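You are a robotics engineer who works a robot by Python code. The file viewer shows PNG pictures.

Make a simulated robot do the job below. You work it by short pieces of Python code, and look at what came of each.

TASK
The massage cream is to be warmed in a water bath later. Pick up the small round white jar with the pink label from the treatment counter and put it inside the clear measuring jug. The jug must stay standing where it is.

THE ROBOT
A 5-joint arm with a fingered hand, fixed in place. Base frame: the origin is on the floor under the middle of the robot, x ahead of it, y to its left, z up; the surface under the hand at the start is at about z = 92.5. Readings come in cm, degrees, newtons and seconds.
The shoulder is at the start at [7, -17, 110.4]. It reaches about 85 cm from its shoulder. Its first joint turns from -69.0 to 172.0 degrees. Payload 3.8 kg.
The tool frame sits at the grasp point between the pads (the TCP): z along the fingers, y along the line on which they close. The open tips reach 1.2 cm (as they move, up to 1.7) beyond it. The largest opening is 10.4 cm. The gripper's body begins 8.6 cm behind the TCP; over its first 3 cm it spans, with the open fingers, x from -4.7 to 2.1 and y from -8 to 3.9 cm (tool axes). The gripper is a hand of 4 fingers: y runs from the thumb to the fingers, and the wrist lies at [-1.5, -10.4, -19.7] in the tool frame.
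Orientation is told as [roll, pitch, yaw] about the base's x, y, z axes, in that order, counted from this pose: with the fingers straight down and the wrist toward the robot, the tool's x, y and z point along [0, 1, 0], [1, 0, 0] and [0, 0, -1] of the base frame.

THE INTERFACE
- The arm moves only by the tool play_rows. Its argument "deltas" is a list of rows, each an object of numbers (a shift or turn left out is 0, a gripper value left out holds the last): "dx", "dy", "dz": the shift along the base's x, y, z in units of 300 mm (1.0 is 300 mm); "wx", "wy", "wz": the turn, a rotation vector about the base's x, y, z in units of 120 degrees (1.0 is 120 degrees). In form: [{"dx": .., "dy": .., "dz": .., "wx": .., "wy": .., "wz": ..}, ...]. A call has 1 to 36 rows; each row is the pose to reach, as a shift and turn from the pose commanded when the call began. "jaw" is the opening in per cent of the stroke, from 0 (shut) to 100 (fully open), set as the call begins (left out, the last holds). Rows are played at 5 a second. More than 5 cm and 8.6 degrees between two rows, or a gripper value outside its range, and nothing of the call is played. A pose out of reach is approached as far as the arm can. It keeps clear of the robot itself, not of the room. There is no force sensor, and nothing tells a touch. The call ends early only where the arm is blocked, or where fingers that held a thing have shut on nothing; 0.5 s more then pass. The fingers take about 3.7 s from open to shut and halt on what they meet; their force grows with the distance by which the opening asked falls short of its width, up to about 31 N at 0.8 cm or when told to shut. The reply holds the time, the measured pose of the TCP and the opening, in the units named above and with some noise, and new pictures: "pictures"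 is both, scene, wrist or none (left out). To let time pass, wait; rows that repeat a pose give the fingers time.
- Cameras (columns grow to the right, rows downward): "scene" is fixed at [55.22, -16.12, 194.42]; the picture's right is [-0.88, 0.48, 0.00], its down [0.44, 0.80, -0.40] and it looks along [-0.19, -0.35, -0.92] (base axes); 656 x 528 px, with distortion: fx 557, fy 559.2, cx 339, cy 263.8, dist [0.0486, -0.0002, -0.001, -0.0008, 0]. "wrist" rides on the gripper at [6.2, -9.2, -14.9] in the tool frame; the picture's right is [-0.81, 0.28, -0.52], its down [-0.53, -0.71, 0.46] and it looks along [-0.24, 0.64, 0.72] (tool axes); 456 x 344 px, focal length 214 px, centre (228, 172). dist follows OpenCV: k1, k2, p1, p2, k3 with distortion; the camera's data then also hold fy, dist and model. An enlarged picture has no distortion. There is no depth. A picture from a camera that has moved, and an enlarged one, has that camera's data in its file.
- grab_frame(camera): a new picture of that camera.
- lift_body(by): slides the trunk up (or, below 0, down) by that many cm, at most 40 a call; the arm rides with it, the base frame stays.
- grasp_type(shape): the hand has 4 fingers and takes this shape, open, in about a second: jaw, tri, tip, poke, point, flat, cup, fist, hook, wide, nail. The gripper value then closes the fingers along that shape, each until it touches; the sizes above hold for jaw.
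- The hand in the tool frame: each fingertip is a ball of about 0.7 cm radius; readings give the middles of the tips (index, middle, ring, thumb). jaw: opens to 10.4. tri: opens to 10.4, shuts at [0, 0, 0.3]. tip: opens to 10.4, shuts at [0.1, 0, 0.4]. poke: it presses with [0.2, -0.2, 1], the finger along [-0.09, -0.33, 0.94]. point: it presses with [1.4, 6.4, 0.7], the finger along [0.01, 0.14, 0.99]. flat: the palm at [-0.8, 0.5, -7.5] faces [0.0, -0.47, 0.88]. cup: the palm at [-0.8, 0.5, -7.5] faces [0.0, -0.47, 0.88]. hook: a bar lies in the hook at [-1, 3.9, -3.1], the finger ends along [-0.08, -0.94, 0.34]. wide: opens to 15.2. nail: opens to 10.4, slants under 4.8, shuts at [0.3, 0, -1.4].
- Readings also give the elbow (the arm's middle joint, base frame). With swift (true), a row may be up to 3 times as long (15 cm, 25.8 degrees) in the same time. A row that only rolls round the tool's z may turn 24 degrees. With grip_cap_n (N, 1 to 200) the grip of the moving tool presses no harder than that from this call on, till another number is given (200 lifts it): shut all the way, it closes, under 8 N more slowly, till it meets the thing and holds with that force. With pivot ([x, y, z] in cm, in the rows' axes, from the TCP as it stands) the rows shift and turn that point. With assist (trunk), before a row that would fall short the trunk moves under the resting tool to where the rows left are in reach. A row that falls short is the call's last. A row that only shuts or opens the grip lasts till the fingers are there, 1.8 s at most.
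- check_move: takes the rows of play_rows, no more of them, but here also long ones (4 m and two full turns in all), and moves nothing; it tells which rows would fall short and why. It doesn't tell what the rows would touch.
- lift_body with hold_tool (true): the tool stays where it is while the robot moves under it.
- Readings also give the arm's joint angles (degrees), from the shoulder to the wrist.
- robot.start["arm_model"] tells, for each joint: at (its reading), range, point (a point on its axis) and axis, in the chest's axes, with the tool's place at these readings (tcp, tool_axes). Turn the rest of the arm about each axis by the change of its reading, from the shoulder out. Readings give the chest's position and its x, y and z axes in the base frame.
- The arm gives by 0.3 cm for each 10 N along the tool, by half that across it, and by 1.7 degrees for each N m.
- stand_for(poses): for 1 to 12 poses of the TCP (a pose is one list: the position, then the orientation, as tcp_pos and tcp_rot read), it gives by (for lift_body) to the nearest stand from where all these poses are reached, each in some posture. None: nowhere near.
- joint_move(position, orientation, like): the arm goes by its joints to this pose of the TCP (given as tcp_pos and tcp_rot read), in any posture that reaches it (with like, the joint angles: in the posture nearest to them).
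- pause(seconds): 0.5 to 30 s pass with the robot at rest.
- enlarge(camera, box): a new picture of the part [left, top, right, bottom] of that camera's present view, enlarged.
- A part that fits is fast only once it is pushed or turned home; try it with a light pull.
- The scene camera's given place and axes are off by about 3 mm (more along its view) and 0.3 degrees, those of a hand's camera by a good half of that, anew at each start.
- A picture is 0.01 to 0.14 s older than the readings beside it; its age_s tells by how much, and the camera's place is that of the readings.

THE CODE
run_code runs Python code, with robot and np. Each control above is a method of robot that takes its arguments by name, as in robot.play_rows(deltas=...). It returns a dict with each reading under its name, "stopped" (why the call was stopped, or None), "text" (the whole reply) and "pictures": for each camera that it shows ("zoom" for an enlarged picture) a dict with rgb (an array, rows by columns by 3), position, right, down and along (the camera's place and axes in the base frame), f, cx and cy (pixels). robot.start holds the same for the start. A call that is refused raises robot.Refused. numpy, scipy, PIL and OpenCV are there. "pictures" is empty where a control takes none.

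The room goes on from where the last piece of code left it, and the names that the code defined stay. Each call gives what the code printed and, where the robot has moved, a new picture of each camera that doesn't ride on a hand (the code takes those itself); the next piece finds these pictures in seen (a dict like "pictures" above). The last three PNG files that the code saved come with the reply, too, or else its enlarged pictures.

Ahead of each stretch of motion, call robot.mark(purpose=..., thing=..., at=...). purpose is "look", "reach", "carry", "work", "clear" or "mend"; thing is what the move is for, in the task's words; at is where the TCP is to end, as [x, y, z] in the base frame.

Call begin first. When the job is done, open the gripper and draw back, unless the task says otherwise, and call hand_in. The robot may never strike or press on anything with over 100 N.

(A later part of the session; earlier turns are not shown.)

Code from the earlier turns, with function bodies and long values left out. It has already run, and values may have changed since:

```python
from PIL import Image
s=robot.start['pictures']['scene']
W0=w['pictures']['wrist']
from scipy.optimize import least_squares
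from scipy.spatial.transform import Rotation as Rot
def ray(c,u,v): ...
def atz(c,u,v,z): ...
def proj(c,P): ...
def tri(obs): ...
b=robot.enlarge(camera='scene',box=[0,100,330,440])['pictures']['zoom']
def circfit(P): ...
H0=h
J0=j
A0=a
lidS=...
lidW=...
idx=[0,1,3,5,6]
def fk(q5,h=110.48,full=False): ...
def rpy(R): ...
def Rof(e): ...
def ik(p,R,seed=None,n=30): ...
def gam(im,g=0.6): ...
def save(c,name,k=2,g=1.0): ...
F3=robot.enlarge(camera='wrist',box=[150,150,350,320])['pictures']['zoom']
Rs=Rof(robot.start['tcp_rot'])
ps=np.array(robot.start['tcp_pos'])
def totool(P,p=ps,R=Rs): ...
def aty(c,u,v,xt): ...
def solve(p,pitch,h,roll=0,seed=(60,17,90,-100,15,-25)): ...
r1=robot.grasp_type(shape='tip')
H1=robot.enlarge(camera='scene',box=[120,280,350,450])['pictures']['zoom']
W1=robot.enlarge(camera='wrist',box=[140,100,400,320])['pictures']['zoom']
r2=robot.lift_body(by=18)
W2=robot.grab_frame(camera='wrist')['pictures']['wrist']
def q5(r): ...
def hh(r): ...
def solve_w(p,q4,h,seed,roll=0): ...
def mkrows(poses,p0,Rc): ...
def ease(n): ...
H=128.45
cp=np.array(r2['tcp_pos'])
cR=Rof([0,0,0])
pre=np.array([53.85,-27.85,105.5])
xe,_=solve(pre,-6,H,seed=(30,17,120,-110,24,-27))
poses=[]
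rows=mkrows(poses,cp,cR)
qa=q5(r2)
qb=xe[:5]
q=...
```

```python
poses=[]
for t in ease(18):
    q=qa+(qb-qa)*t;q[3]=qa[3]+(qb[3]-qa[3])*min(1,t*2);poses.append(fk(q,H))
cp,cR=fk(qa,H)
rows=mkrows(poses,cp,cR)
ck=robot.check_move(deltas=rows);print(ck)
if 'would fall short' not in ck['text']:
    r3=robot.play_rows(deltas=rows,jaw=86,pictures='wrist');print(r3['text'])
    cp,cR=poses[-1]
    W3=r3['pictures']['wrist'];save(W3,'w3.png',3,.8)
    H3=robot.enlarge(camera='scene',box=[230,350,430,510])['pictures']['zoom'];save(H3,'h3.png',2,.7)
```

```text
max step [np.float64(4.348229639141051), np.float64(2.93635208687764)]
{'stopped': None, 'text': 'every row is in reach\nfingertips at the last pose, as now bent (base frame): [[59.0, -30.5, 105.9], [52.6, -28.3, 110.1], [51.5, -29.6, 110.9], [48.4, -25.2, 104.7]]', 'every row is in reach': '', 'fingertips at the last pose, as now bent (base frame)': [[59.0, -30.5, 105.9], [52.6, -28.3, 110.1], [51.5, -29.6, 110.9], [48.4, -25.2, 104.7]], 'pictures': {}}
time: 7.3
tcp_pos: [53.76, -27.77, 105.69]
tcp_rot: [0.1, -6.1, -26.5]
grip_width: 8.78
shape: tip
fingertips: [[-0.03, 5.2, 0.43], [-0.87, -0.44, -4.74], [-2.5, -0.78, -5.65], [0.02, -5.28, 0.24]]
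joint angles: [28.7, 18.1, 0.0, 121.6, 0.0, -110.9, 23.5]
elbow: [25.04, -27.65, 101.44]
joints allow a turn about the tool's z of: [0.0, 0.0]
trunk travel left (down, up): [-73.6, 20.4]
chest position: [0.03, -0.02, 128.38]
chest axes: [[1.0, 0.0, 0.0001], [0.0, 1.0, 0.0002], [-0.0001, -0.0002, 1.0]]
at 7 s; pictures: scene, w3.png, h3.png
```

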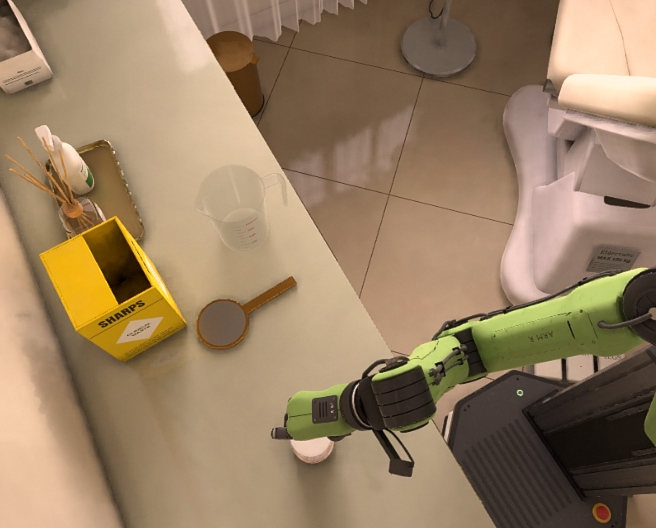

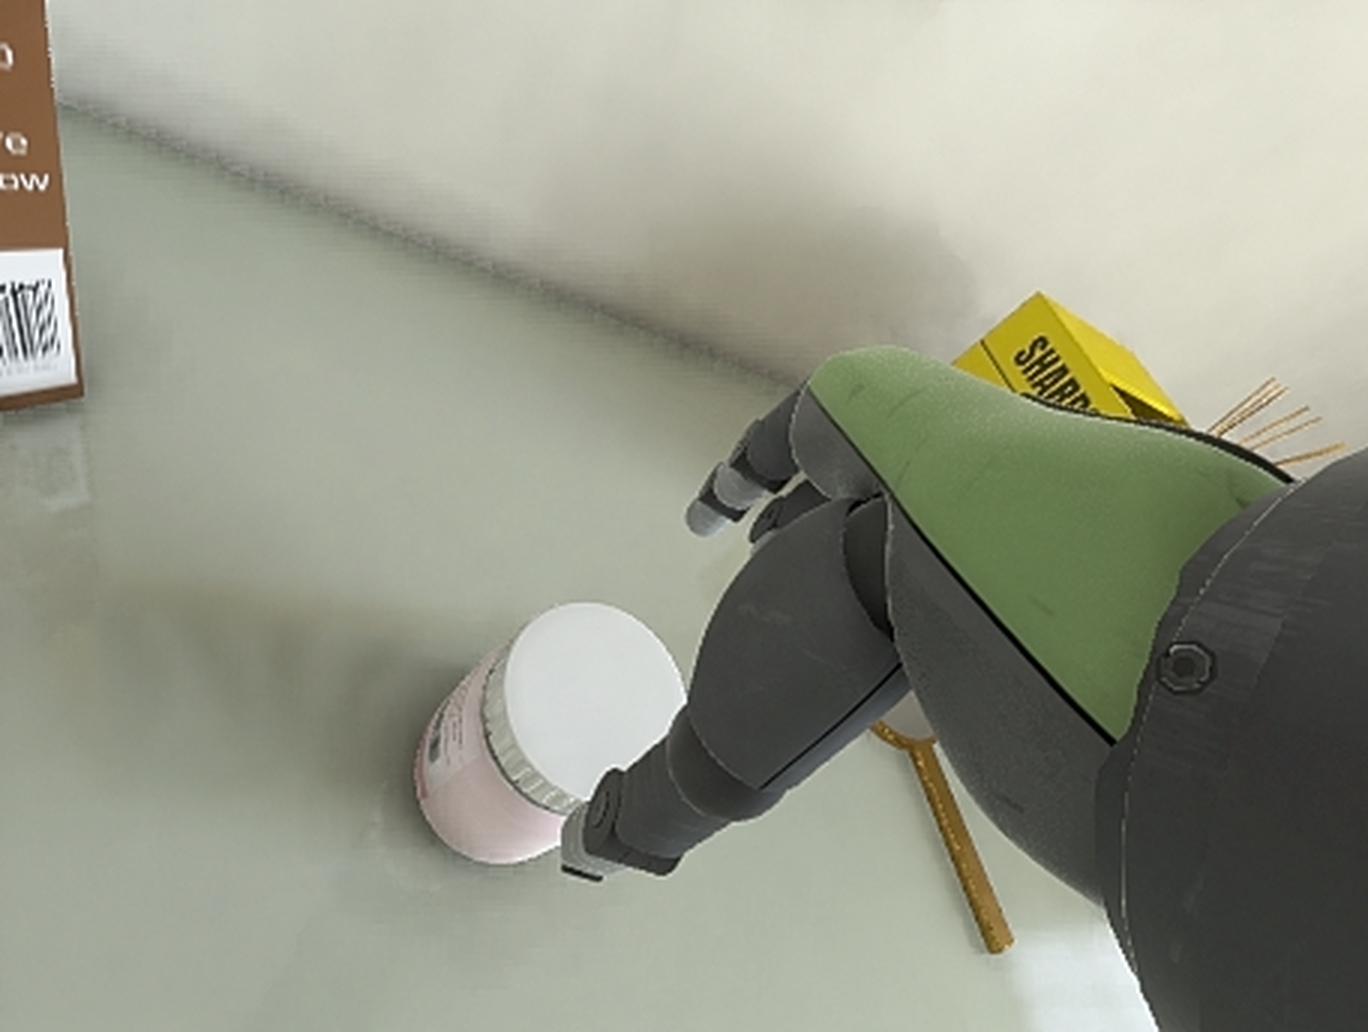

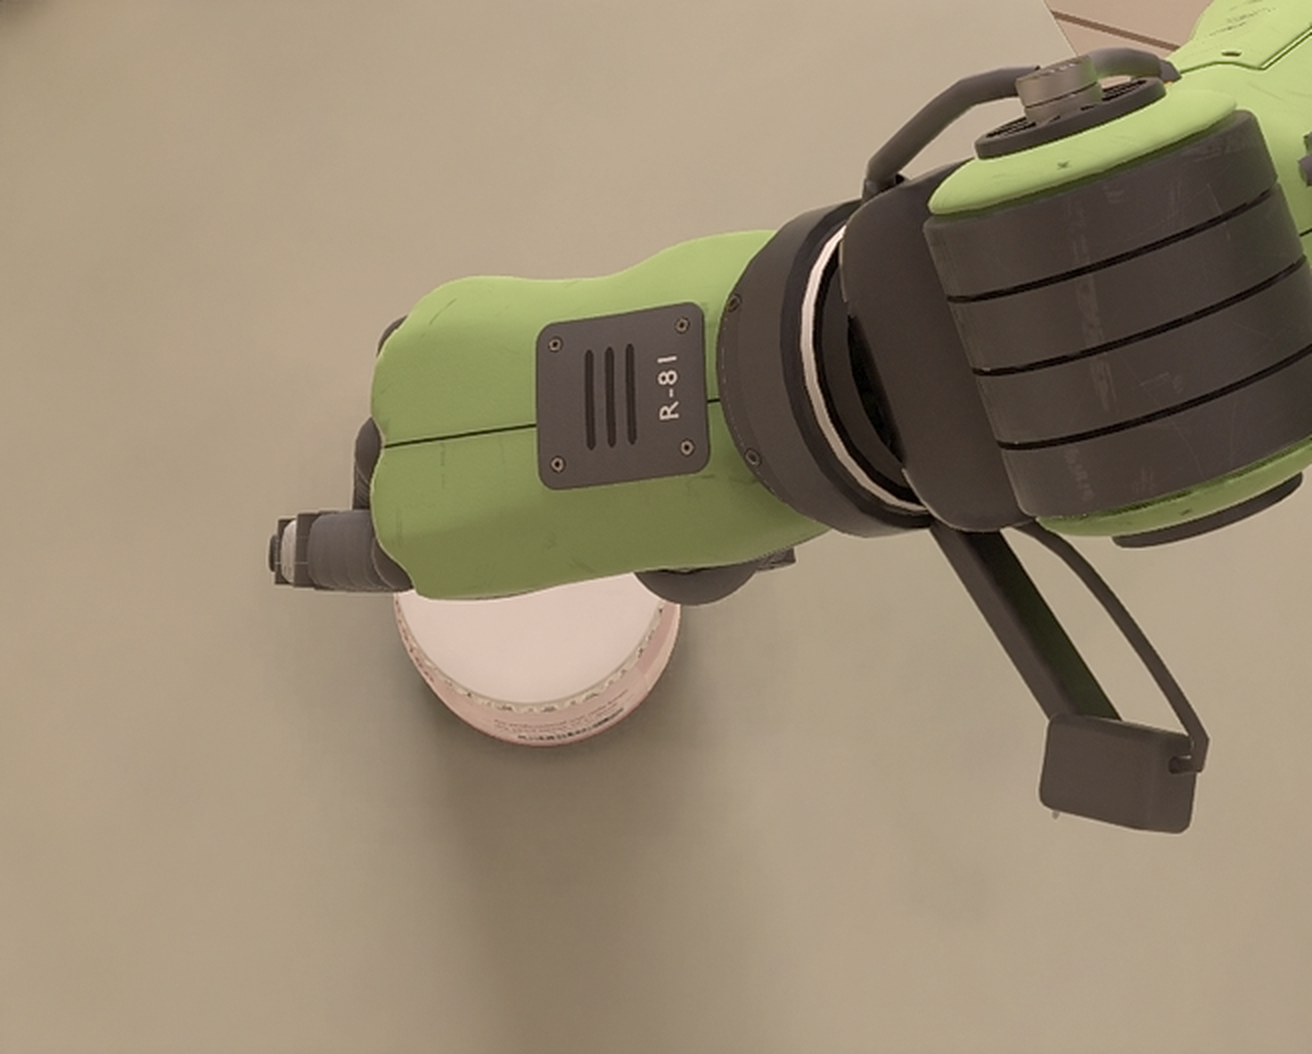

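```python
A3=robot.enlarge(camera='wrist',box=[115,190,255,298])['pictures']['zoom'];save(A3,'a3.png',3,1.2)
C3=robot.enlarge(camera='scene',box=[185,158,300,258])['pictures']['zoom']
g=C3['rgb'].astype(float);m=np.median(g.reshape(-1,3),0)
Image.fromarray(np.clip((g-m)*4+150,0,255).astype(np.uint8)).resize((1312,1054),Image.LANCZOS).save('c3.png')
H4=robot.enlarge(camera='scene',box=[262,385,362,465])['pictures']['zoom'];save(H4,'h4.png',2,.6)
print({k:v for k,v in A3.items() if k!='rgb'})
```

```text
{'position': array([ 46.88, -17.68, 119.63]), 'right': array([-0.17, -0.82,  0.54]), 'down': array([-0.83, -0.18, -0.53]), 'along': array([ 0.53, -0.54, -0.65]), 'f': 682.4, 'cx': 365.0, 'cy': -57.3, 'age_s': 0.025}
at 7 s; pictures: a3.png, c3.png, h4.png
```

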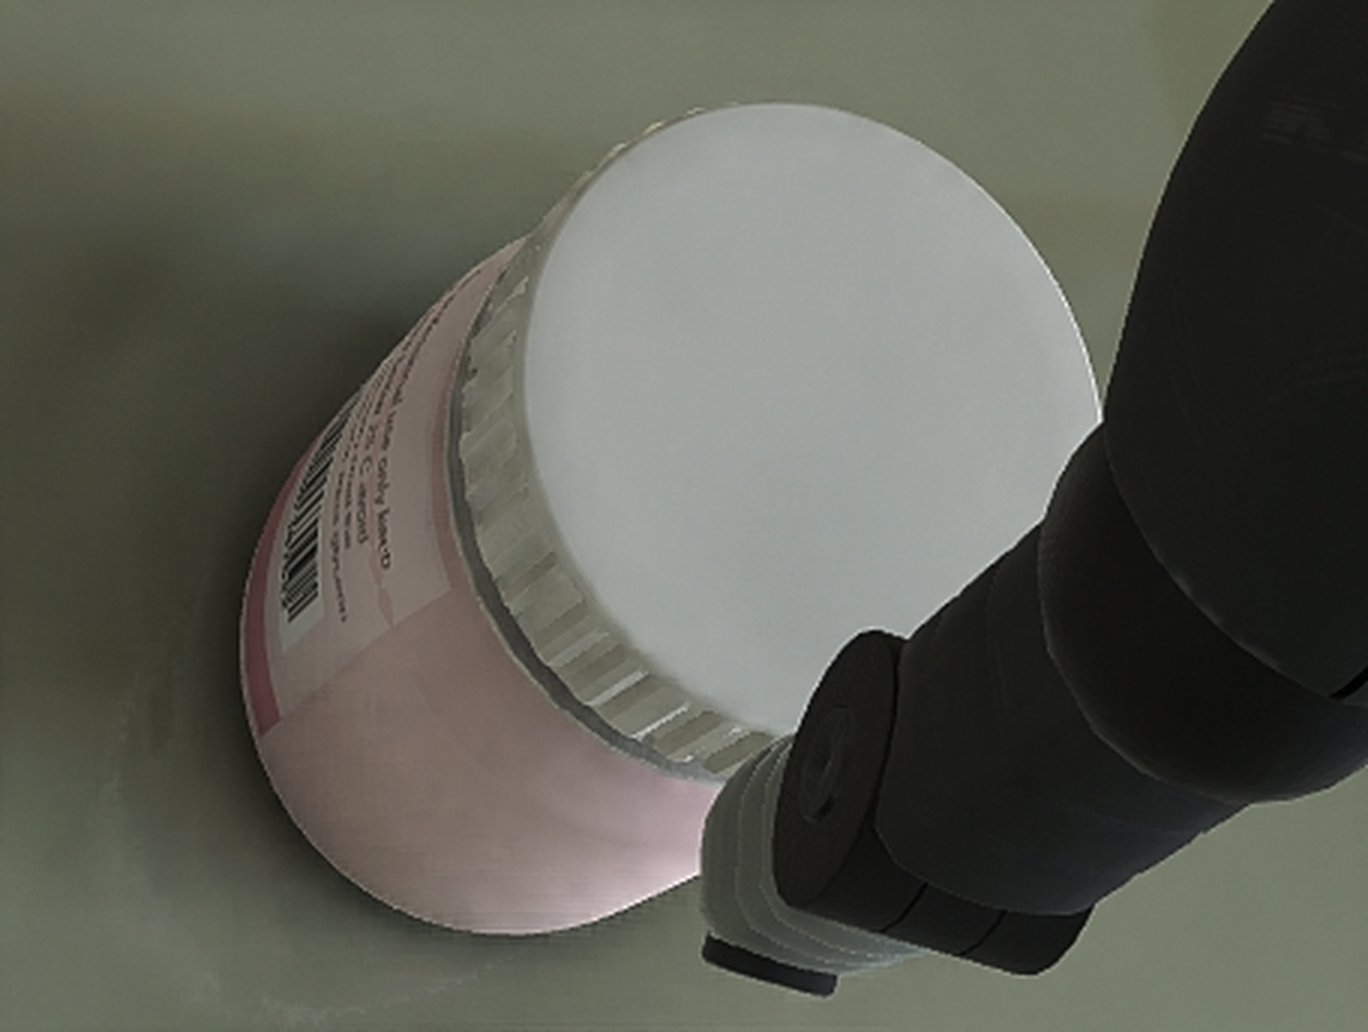

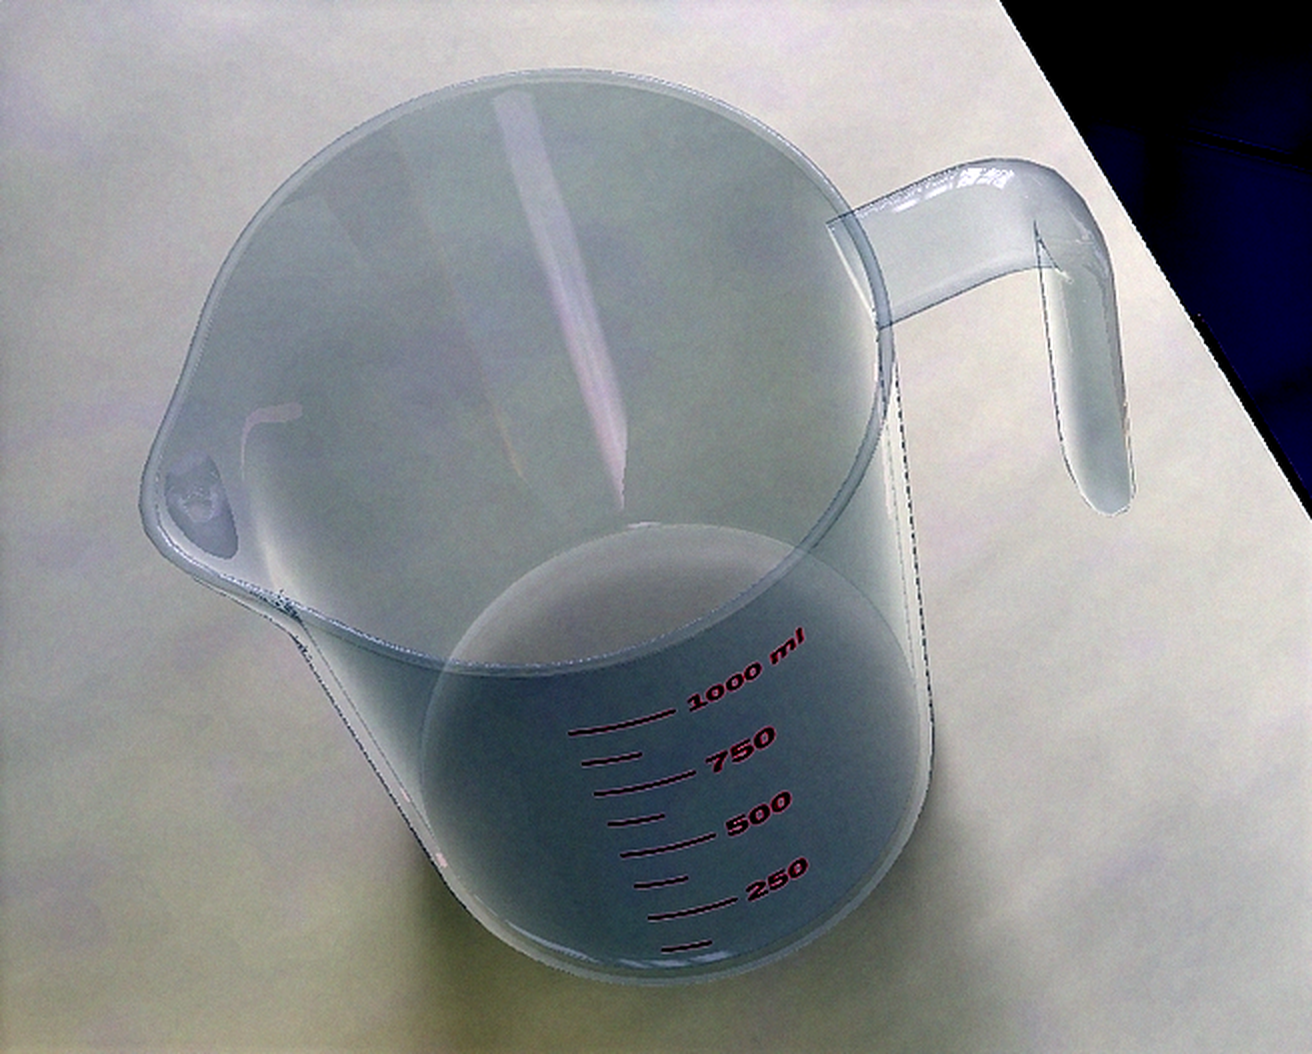

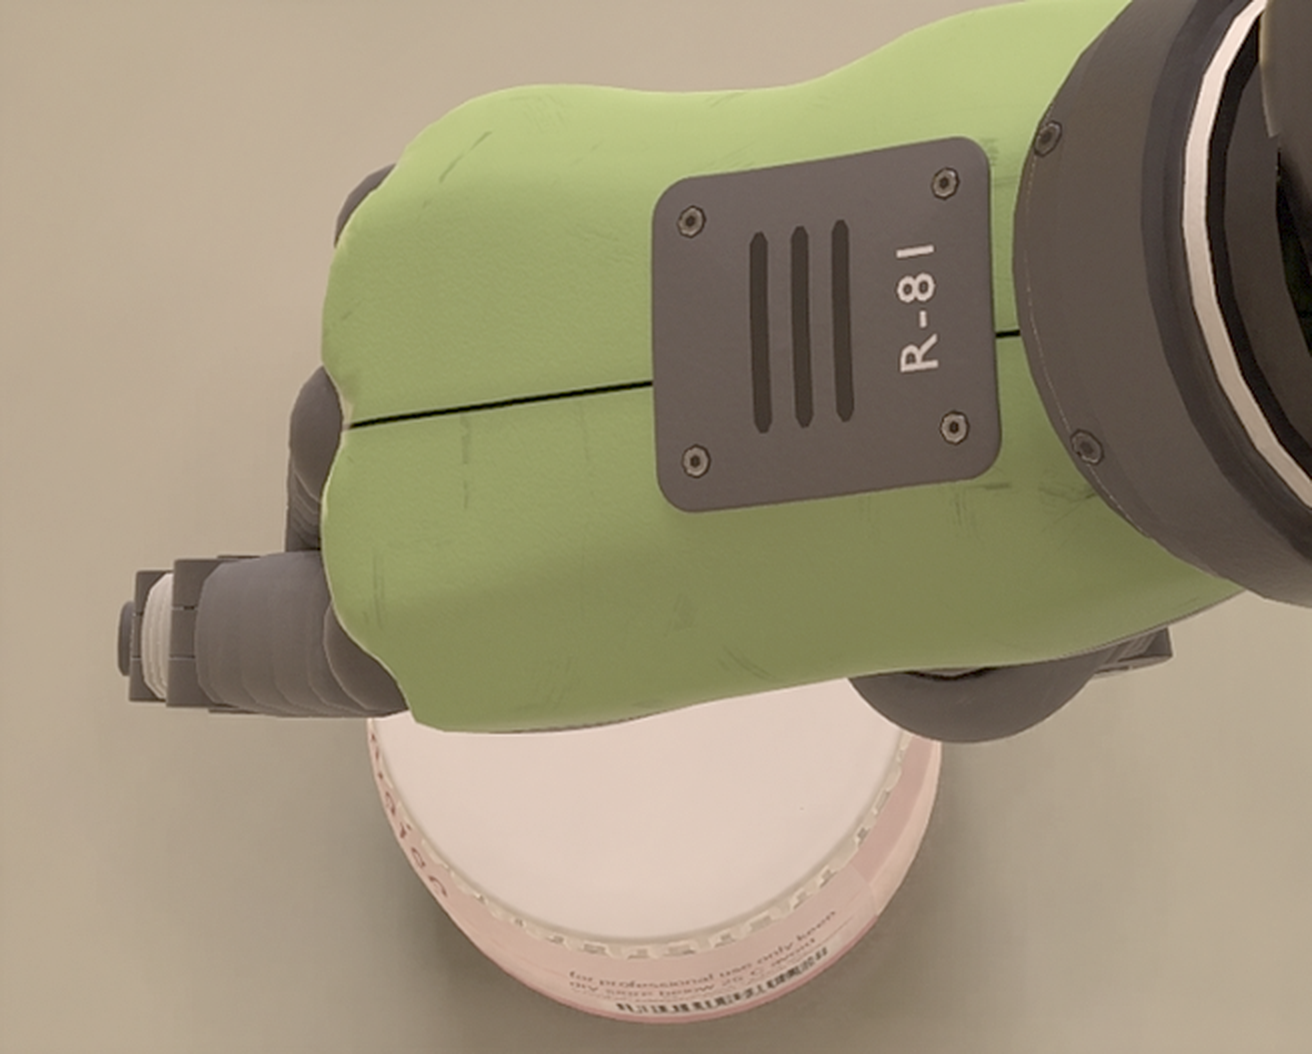

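```python
lid3=np.array([(780,102),(700,116),(630,150),(570,215),(535,290),(522,380),(530,470),(562,560),(620,640),(690,698),(770,733),(860,114),(940,155),(1010,222),(1065,305),(1100,405)])/3
lidb=np.array([(470,365),(461,440),(472,520),(500,590),(545,660),(600,717),(660,755),(710,773)])/3
bot3=np.array([(240,660),(255,750),(295,828),(360,890),(440,926),(510,936),(580,925)])/3
for z in (99,99.5,100,100.5,101): print(z,circfit([atz(A3,*p,z) for p in lid3]),circfit([atz(A0,*p,z) for p in lidW])[0],circfit([atz(J0,*p,z) for p in lidS])[0])
for z in (98,98.5,99): print('lidb',z,circfit([atz(A3,*p,z) for p in lidb]),[round(np.linalg.norm(atz(A3,*p,z)[:2]-[53.8,-27.85]),2) for p in lidb])
for z in (92.5,93,93.5): print('bot',z,circfit([atz(A3,*p,z) for p in bot3]))
print('mirror handle end',tri([(s,293.5,281),(W3,1001/3,947/3)]))
print('sharps corner',tri([(b,574/2,699/2),(F3,576/3,893/3)]))
bo=np.array([(670,986),(600,979),(530,955),(480,920),(750,976),(820,944),(880,893),(920,830)])/2
bi=np.array([(670,523),(580,535),(500,583),(450,650),(422,740),(760,535),(830,572),(885,633),(912,700),(917,790),(890,862),(830,922),(750,958),(670,968),(590,960),(520,932)])/2
for z in (92.5,92.8,93.1): print(z,circfit([atz(C3,*p,z) for p in bo]),circfit([atz(C3,*p,z) for p in bi]))
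R3=Rof(r3['tcp_rot']);p3=np.array(r3['tcp_pos'])
print(proj(H4,np.array(r3['fingertips'])@R3.T+p3)*2)
def camtool(c,p,R):
    d=dict(c);d['position']=(c['position']-p)@R
    for k in('right','down','along'): d[k]=c[k]@R
    return d
# screws on the back of the hand, seen in two poses
for pa,pb in [((356,449),(690,220)),((415,580),(696,461)),((472,346),(944,183)),((535,478),(954,428))]:
    print(tri([(camtool(H0,ps,Rs),pa[0]/2,pa[1]/2),(camtool(H4,p3,R3),pb[0]/2,pb[1]/2)]))
```

```text
99 (array([ 54.59, -29.18,   3.76]), np.float64(0.06461579166142872)) [ 53.74 -27.84   3.46] [ 53.95 -28.03   3.41]
99.5 (array([ 54.41, -28.9 ,   3.67]), np.float64(0.06304972785787077)) [ 53.73 -27.83   3.43] [ 53.96 -27.97   3.39]
100 (array([ 54.22, -28.62,   3.58]), np.float64(0.061483664048869624)) [ 53.71 -27.81   3.39] [ 53.97 -27.9    3.38]
100.5 (array([ 54.03, -28.35,   3.49]), np.float64(0.05991760024536452)) [ 53.69 -27.79   3.36] [ 53.97 -27.84   3.36]
101 (array([ 53.84, -28.07,   3.4 ]), np.float64(0.05835153643925617)) [ 53.68 -27.78   3.32] [ 53.98 -27.78   3.34]
lidb 98 (array([ 54.44, -28.92,   3.76]), np.float64(0.014638496676366408)) [np.float64(2.96), np.float64(2.77), np.float64(2.61), np.float64(2.51), np.float64(2.52), np.float64(2.64), np.float64(2.8), np.float64(2.95)]
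lidb 98.5 (array([ 54.27, -28.66,   3.68]), np.float64(0.014300112537067644)) [np.float64(3.03), np.float64(2.91), np.float64(2.8), np.float64(2.74), np.float64(2.75), np.float64(2.84), np.float64(2.95), np.float64(3.05)]
lidb 99 (array([ 54.09, -28.4 ,   3.59]), np.float64(0.013961728377378524)) [np.float64(3.13), np.float64(3.06), np.float64(3.0), np.float64(2.96), np.float64(2.97), np.float64(3.04), np.float64(3.11), np.float64(3.17)]
bot 92.5 (array([ 53.79, -27.93,   3.61]), np.float64(0.013338729484309475))
bot 93 (array([ 53.67, -27.74,   3.55]), np.float64(0.013092899600469554))
bot 93.5 (array([ 53.54, -27.55,   3.48]), np.float64(0.012847069715143267))
mirror handle end (array([ 43.36, -55.93,  93.09]), [np.float64(0.17385649049652305), np.float64(0.1738564904965349)])
sharps corner (array([ 65.22, -57.95,  92.33]), [np.float64(0.06687199162755726), np.float64(0.06687199162757439)])
92.5 (array([ 47.  , -71.12,   5.07]), np.float64(0.04127586328366828)) (array([ 47.12, -71.32,   4.87]), np.float64(0.20364869781109896))
92.8 (array([ 47.03, -70.96,   5.06]), np.float64(0.041154368405880604)) (array([ 47.15, -71.15,   4.86]), np.float64(0.20304926096820441))
93.1 (array([ 47.05, -70.79,   5.04]), np.float64(0.04103287352119178)) (array([ 47.17, -70.99,   4.85]), np.float64(0.20244982398517486))
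[[ 191.65  614.74]
 [ 702.8   462.35]
 [ 735.49  299.1 ]
 [1085.17  592.83]]
(array([ -2.31,   0.15, -11.6 ]), [np.float64(0.027263377463023337), np.float64(0.027263377463024107)])
(array([  0.12,   0.14, -11.58]), [np.float64(0.029164698123499314), np.float64(0.029164698123499675)])
(array([ -2.32,  -2.33, -13.39]), [np.float64(0.020481515212346448), np.float64(0.020481515212346226)])
(array([  0.11,  -2.35, -13.35]), [np.float64(0.02015575126796747), np.float64(0.020155751267964997)])
at 7 s; pictures: none, as the robot has not moved
```

```python
off=p3-cp   # measured minus commanded
print(off)
goal=np.array([53.8,-27.96,100.75])-off
poses=[];x=xe.copy()
for t in ease(6):
    p=cp+(goal-cp)*t;x,e=solve(p,-6+2*t,H,seed=x);poses.append(fk(x[:5],H))
print(x)
rows=mkrows(poses,cp,cR)
r4=robot.play_rows(deltas=rows);print(r4['text']);cp,cR=poses[-1];xg=x.copy()
A4=robot.enlarge(camera='wrist',box=[140,150,320,310])['pictures']['zoom'];save(A4,'a4.png',3,.9)
ok=r4['stopped'] is None and np.linalg.norm(np.array(r4['tcp_pos'])-[53.8,-27.96,100.75])<0.3
if ok:
    r5=robot.play_rows(deltas=[{'dx':0}],jaw=0,grip_cap_n=16);print(r5['text'])
    A5=robot.enlarge(camera='wrist',box=[140,150,320,310])['pictures']['zoom'];save(A5,'a5.png',3,.9)
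    H5=robot.enlarge(camera='scene',box=[262,385,362,465])['pictures']['zoom'];save(H5,'h5.png',2,.6)
```

```text
[-0.09  0.08  0.19]
[  22.92   17.8   117.97 -103.79   25.43  -26.86]
max step [np.float64(1.190177520736076), np.float64(0.4922725219823123)]
time: 8.9
tcp_pos: [53.87, -28.06, 100.52]
tcp_rot: [0.0, -3.9, -27.1]
grip_width: 8.78
shape: tip
fingertips: [[-0.03, 5.2, 0.43], [-0.87, -0.44, -4.74], [-2.5, -0.78, -5.65], [0.02, -5.28, 0.24]]
joint angles: [23.0, 17.8, 0.0, 118.1, 0.0, -104.0, 25.5]
elbow: [22.45, -27.41, 100.07]
joints allow a turn about the tool's z of: [0.0, 0.0]
trunk travel left (down, up): [-73.6, 20.4]
chest position: [0.05, -0.02, 128.38]
chest axes: [[1.0, 0.0, -0.0001], [0.0, 1.0, 0.0002], [0.0001, -0.0002, 1.0]]
time: 10.6
tcp_pos: [53.89, -28.08, 100.57]
tcp_rot: [-0.1, -3.9, -27.1]
grip_width: 6.0
shape: tip
fingertips: [[0.0, 3.6, 0.36], [-0.93, -0.4, -5.19], [-2.5, -0.68, -6.13], [0.01, -3.88, 0.32]]
joint angles: [23.1, 17.8, 0.0, 118.1, 0.0, -104.1, 25.5]
elbow: [22.45, -27.41, 100.07]
joints allow a turn about the tool's z of: [0.0, 0.0]
trunk travel left (down, up): [-73.6, 20.4]
chest position: [0.06, -0.02, 128.38]
chest axes: [[1.0, 0.0, -0.0002], [0.0, 1.0, 0.0001], [0.0002, -0.0001, 1.0]]
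at 11 s; pictures: scene, a4.png, a5.png, h5.png
```

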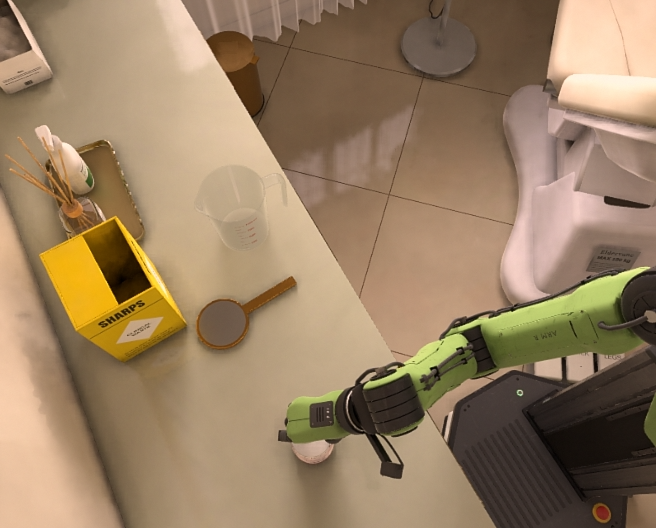

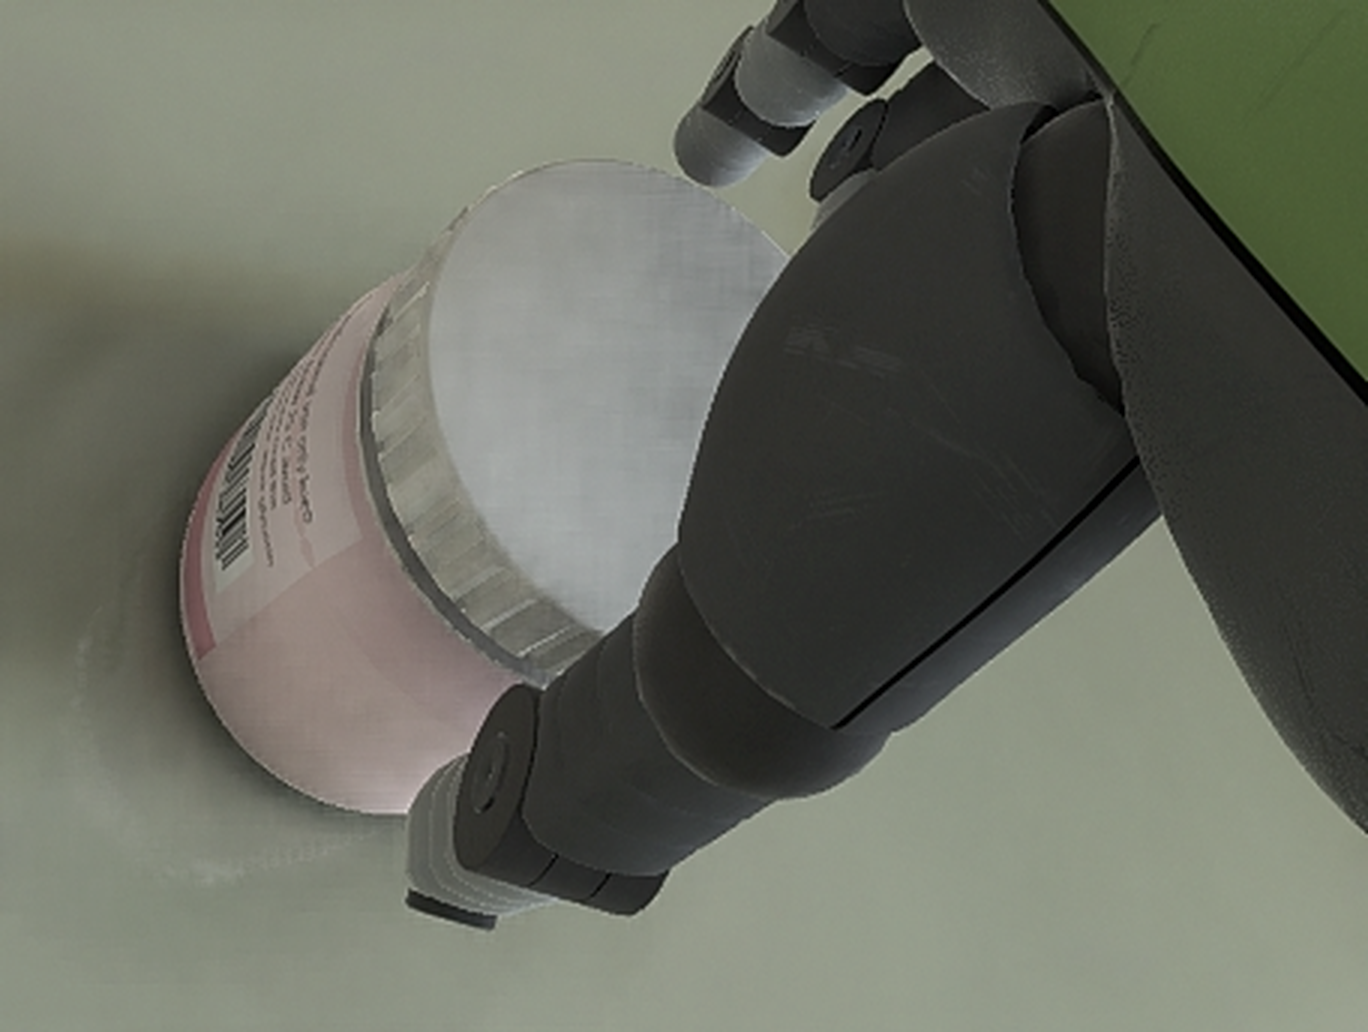

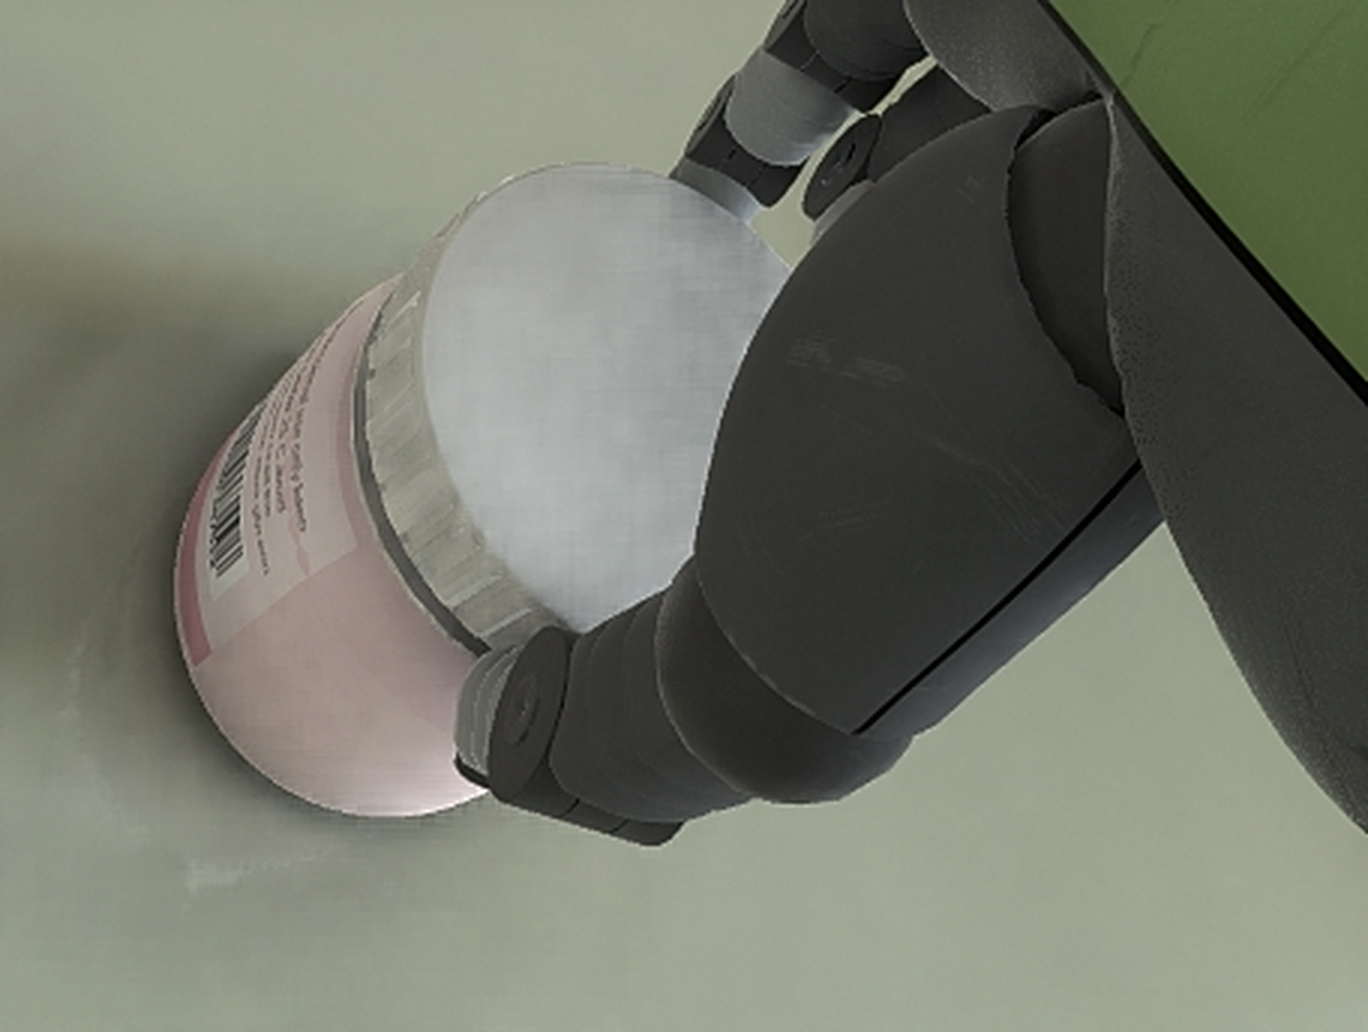

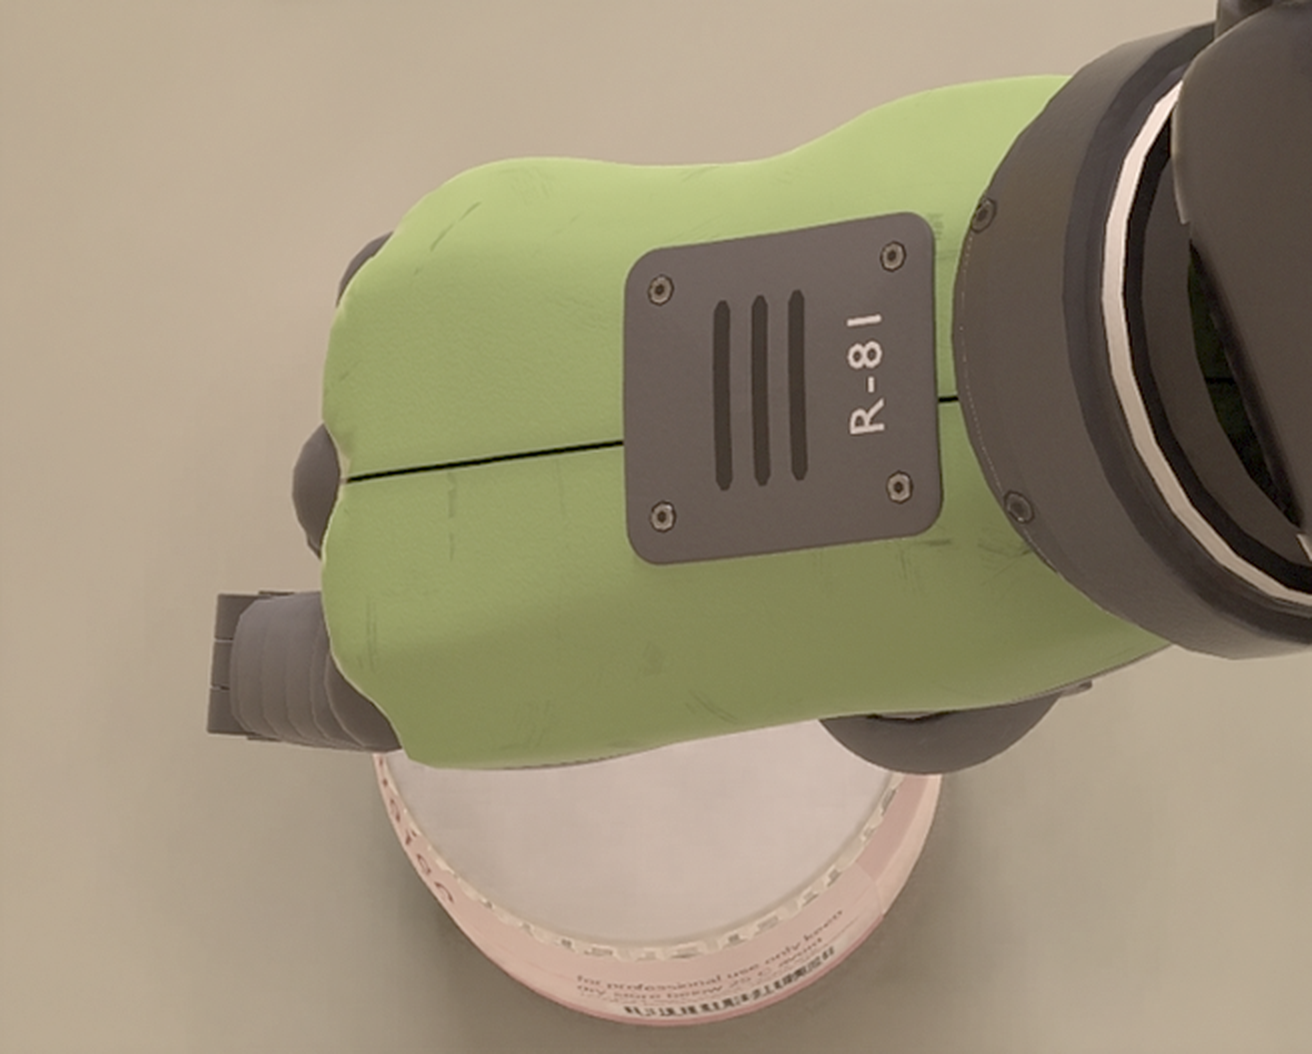

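```python
p5=np.array(r5['tcp_pos']);R5=Rof(r5['tcp_rot'])
robot.mark(purpose='carry',thing='small round white jar with the pink label, into the clear measuring jug',at=[47.0,-71.5,101.0])
poses=[];x=xg.copy()
for t in ease(5):
    p=cp+np.array([0,-0.8*t*t,4.0*t]);x,e=solve(p,-4,H,seed=x);poses.append(fk(x[:5],H))
print(x)
r6=robot.play_rows(deltas=mkrows(poses,cp,cR));print(r6['text']);cp,cR=poses[-1];xl=x.copy()
A6=robot.enlarge(camera='wrist',box=[140,150,320,310])['pictures']['zoom'];save(A6,'a6.png',3,.7)
print('tMCP',[totool(tri([(F3,630/3,595/3),(H0,u/2,v/2)])[0]) for u,v in [(735,575),(725,585)]])
```

```text
[  28.52   19.02  119.13 -111.     25.89  -29.46]
max step [np.float64(1.2074478208185917), np.float64(0.8541628524495778)]
time: 12.0
tcp_pos: [53.97, -28.93, 104.54]
tcp_rot: [-0.1, -3.9, -29.3]
grip_width: 5.9
shape: tip
fingertips: [[0.0, 3.6, 0.36], [-0.89, -0.31, -5.92], [-2.48, -0.37, -6.58], [0.01, -3.88, 0.32]]
joint angles: [28.7, 19.0, 0.0, 119.1, 0.0, -111.3, 25.5]
elbow: [25.32, -28.01, 101.58]
joints allow a turn about the tool's z of: [0.0, 0.0]
trunk travel left (down, up): [-73.6, 20.4]
chest position: [0.09, -0.04, 128.38]
chest axes: [[1.0, 0.0, -0.0004], [0.0, 1.0, 0.0003], [0.0004, -0.0003, 1.0]]
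tMCP [array([ 0.52, -4.18, -4.6 ]), array([ 0.43, -3.98, -4.28])]
at 12 s; pictures: scene, a6.png
```

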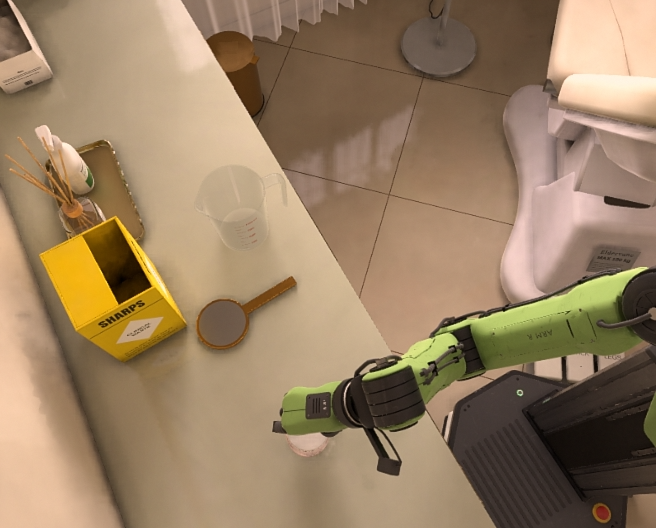

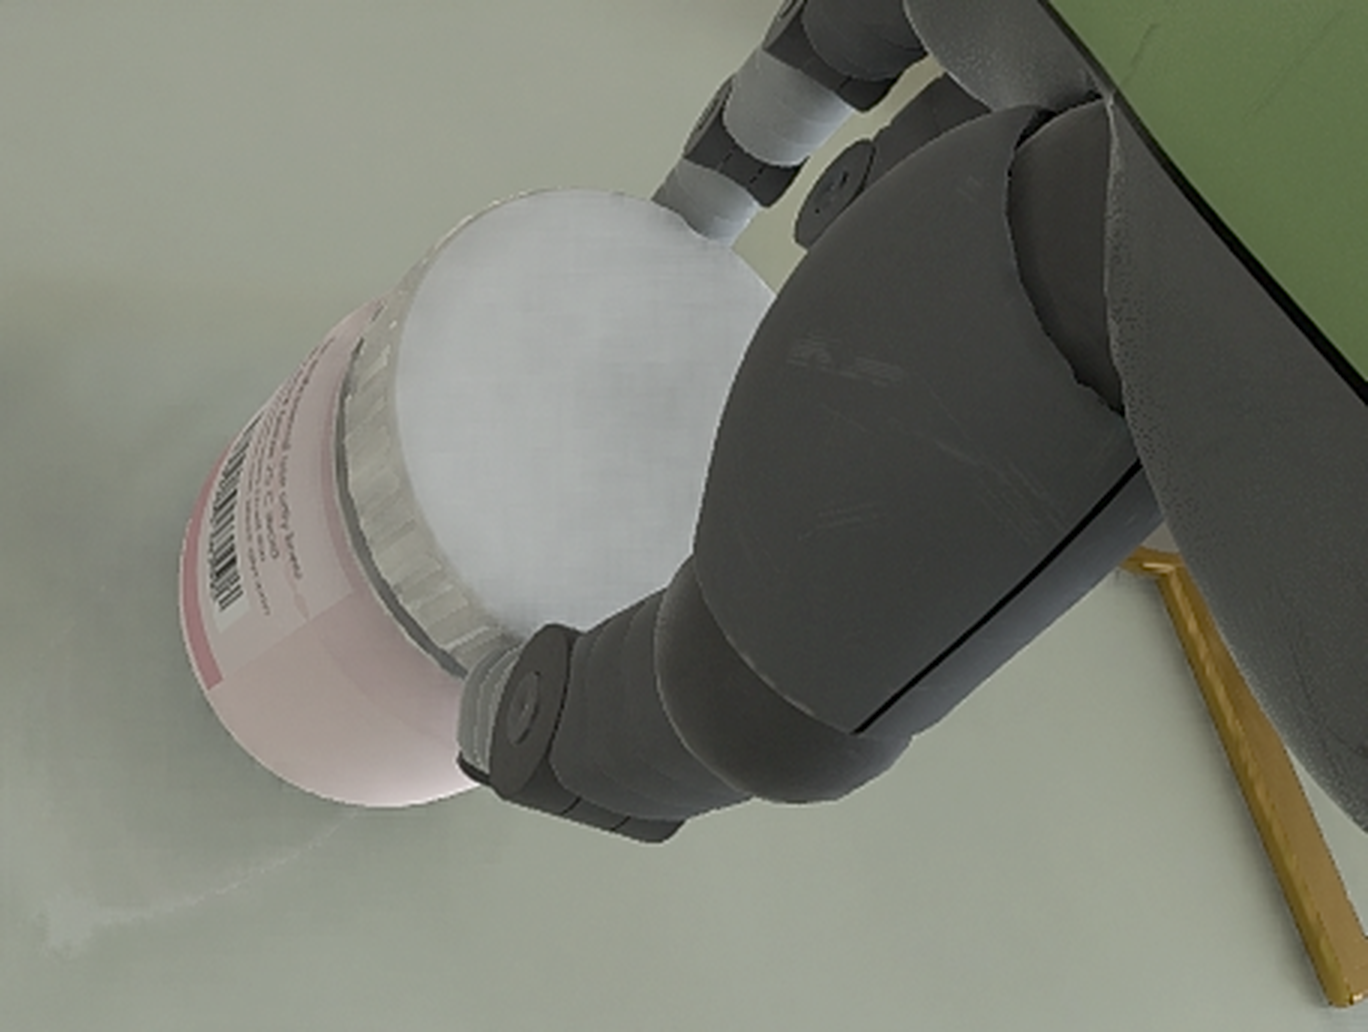

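```python
e7=robot.enlarge(camera='wrist',box=[140,150,320,310]);A7=e7['pictures']['zoom'];save(A7,'a7.png',3,.7)
H7=robot.enlarge(camera='scene',box=[262,385,362,465])['pictures']['zoom'];save(H7,'h7.png',2,.6)
def fitjar(c,lid,bot,rl=3.36,rb=3.6,hj=8.6,free=False):
    def f(x):
        cen=x[:3];ax=np.array([x[3],x[4],1.]);ax/=np.linalg.norm(ax);out=[]
        for pts,cc,r in((lid,cen,rl),(bot,cen-ax*hj,rb)):
            for u,v in pts:
                d=ray(c,u/3,v/3);P=c['position']+d*((cc-c['position'])@ax)/(d@ax);out.append(np.linalg.norm(P-cc)-r)
        return out
    r=least_squares(f,np.r_[c['position']+18*ray(c,*np.mean(lid,0)/3),0,0]);return r.x[:3],np.degrees(r.x[3:]),np.abs(r.fun).max()
l4=[(590,159),(520,177),(465,225),(432,300),(431,390),(455,470),(500,550),(560,610),(660,172),(730,205),(785,255)];b4=[(180,585),(192,655),(230,730),(300,792),(380,814)]
l5=[(585,163),(515,181),(458,230),(426,305),(424,395),(448,475),(492,553),(550,610),(660,176),(730,212),(788,268)];b5=[(174,590),(186,660),(225,735),(295,796),(380,817),(440,810)]
l6=[(570,187),(500,203),(440,252),(403,325),(398,410),(418,490),(460,570),(510,626),(645,201),(720,240),(774,292)];b6=[(179,580),(191,652),(228,725),(296,786),(380,807),(440,799)]
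p6=np.array(r6['tcp_pos']);R6=Rof(r6['tcp_rot'])
for c_,l,b_,r in((A4,l4,b4,r4),(A5,l5,b5,r5),(A6,l6,b6,r6)):
    o=fitjar(c_,l,b_);ax=np.r_[np.radians(o[1]),1];print(o,totool(o[0],np.array(r['tcp_pos']),Rof(r['tcp_rot'])),np.degrees(ax@Rof(r['tcp_rot'])))
print(np.abs(A7['rgb'].astype(float)-A6['rgb']).mean())
```

```text
(array([ 53.87, -27.87, 101.21]), array([-0.18, -0.45]), np.float64(0.024132927685692973)) [ 0.17 -0.04 -0.7 ] [ -0.48   3.95 -57.16]
(array([ 53.84, -27.82, 101.21]), array([-0.1 , -0.53]), np.float64(0.022174599507668535)) [ 0.21 -0.12 -0.65] [ -0.62   4.05 -57.15]
(array([ 53.75, -28.59, 104.41]), array([-1.61,  1.54]), np.float64(0.041278604758941295)) [ 0.18 -0.37  0.1 ] [  0.46   1.75 -57.31]
4.668164779681763
at 12 s; pictures: a7.png, h7.png
```

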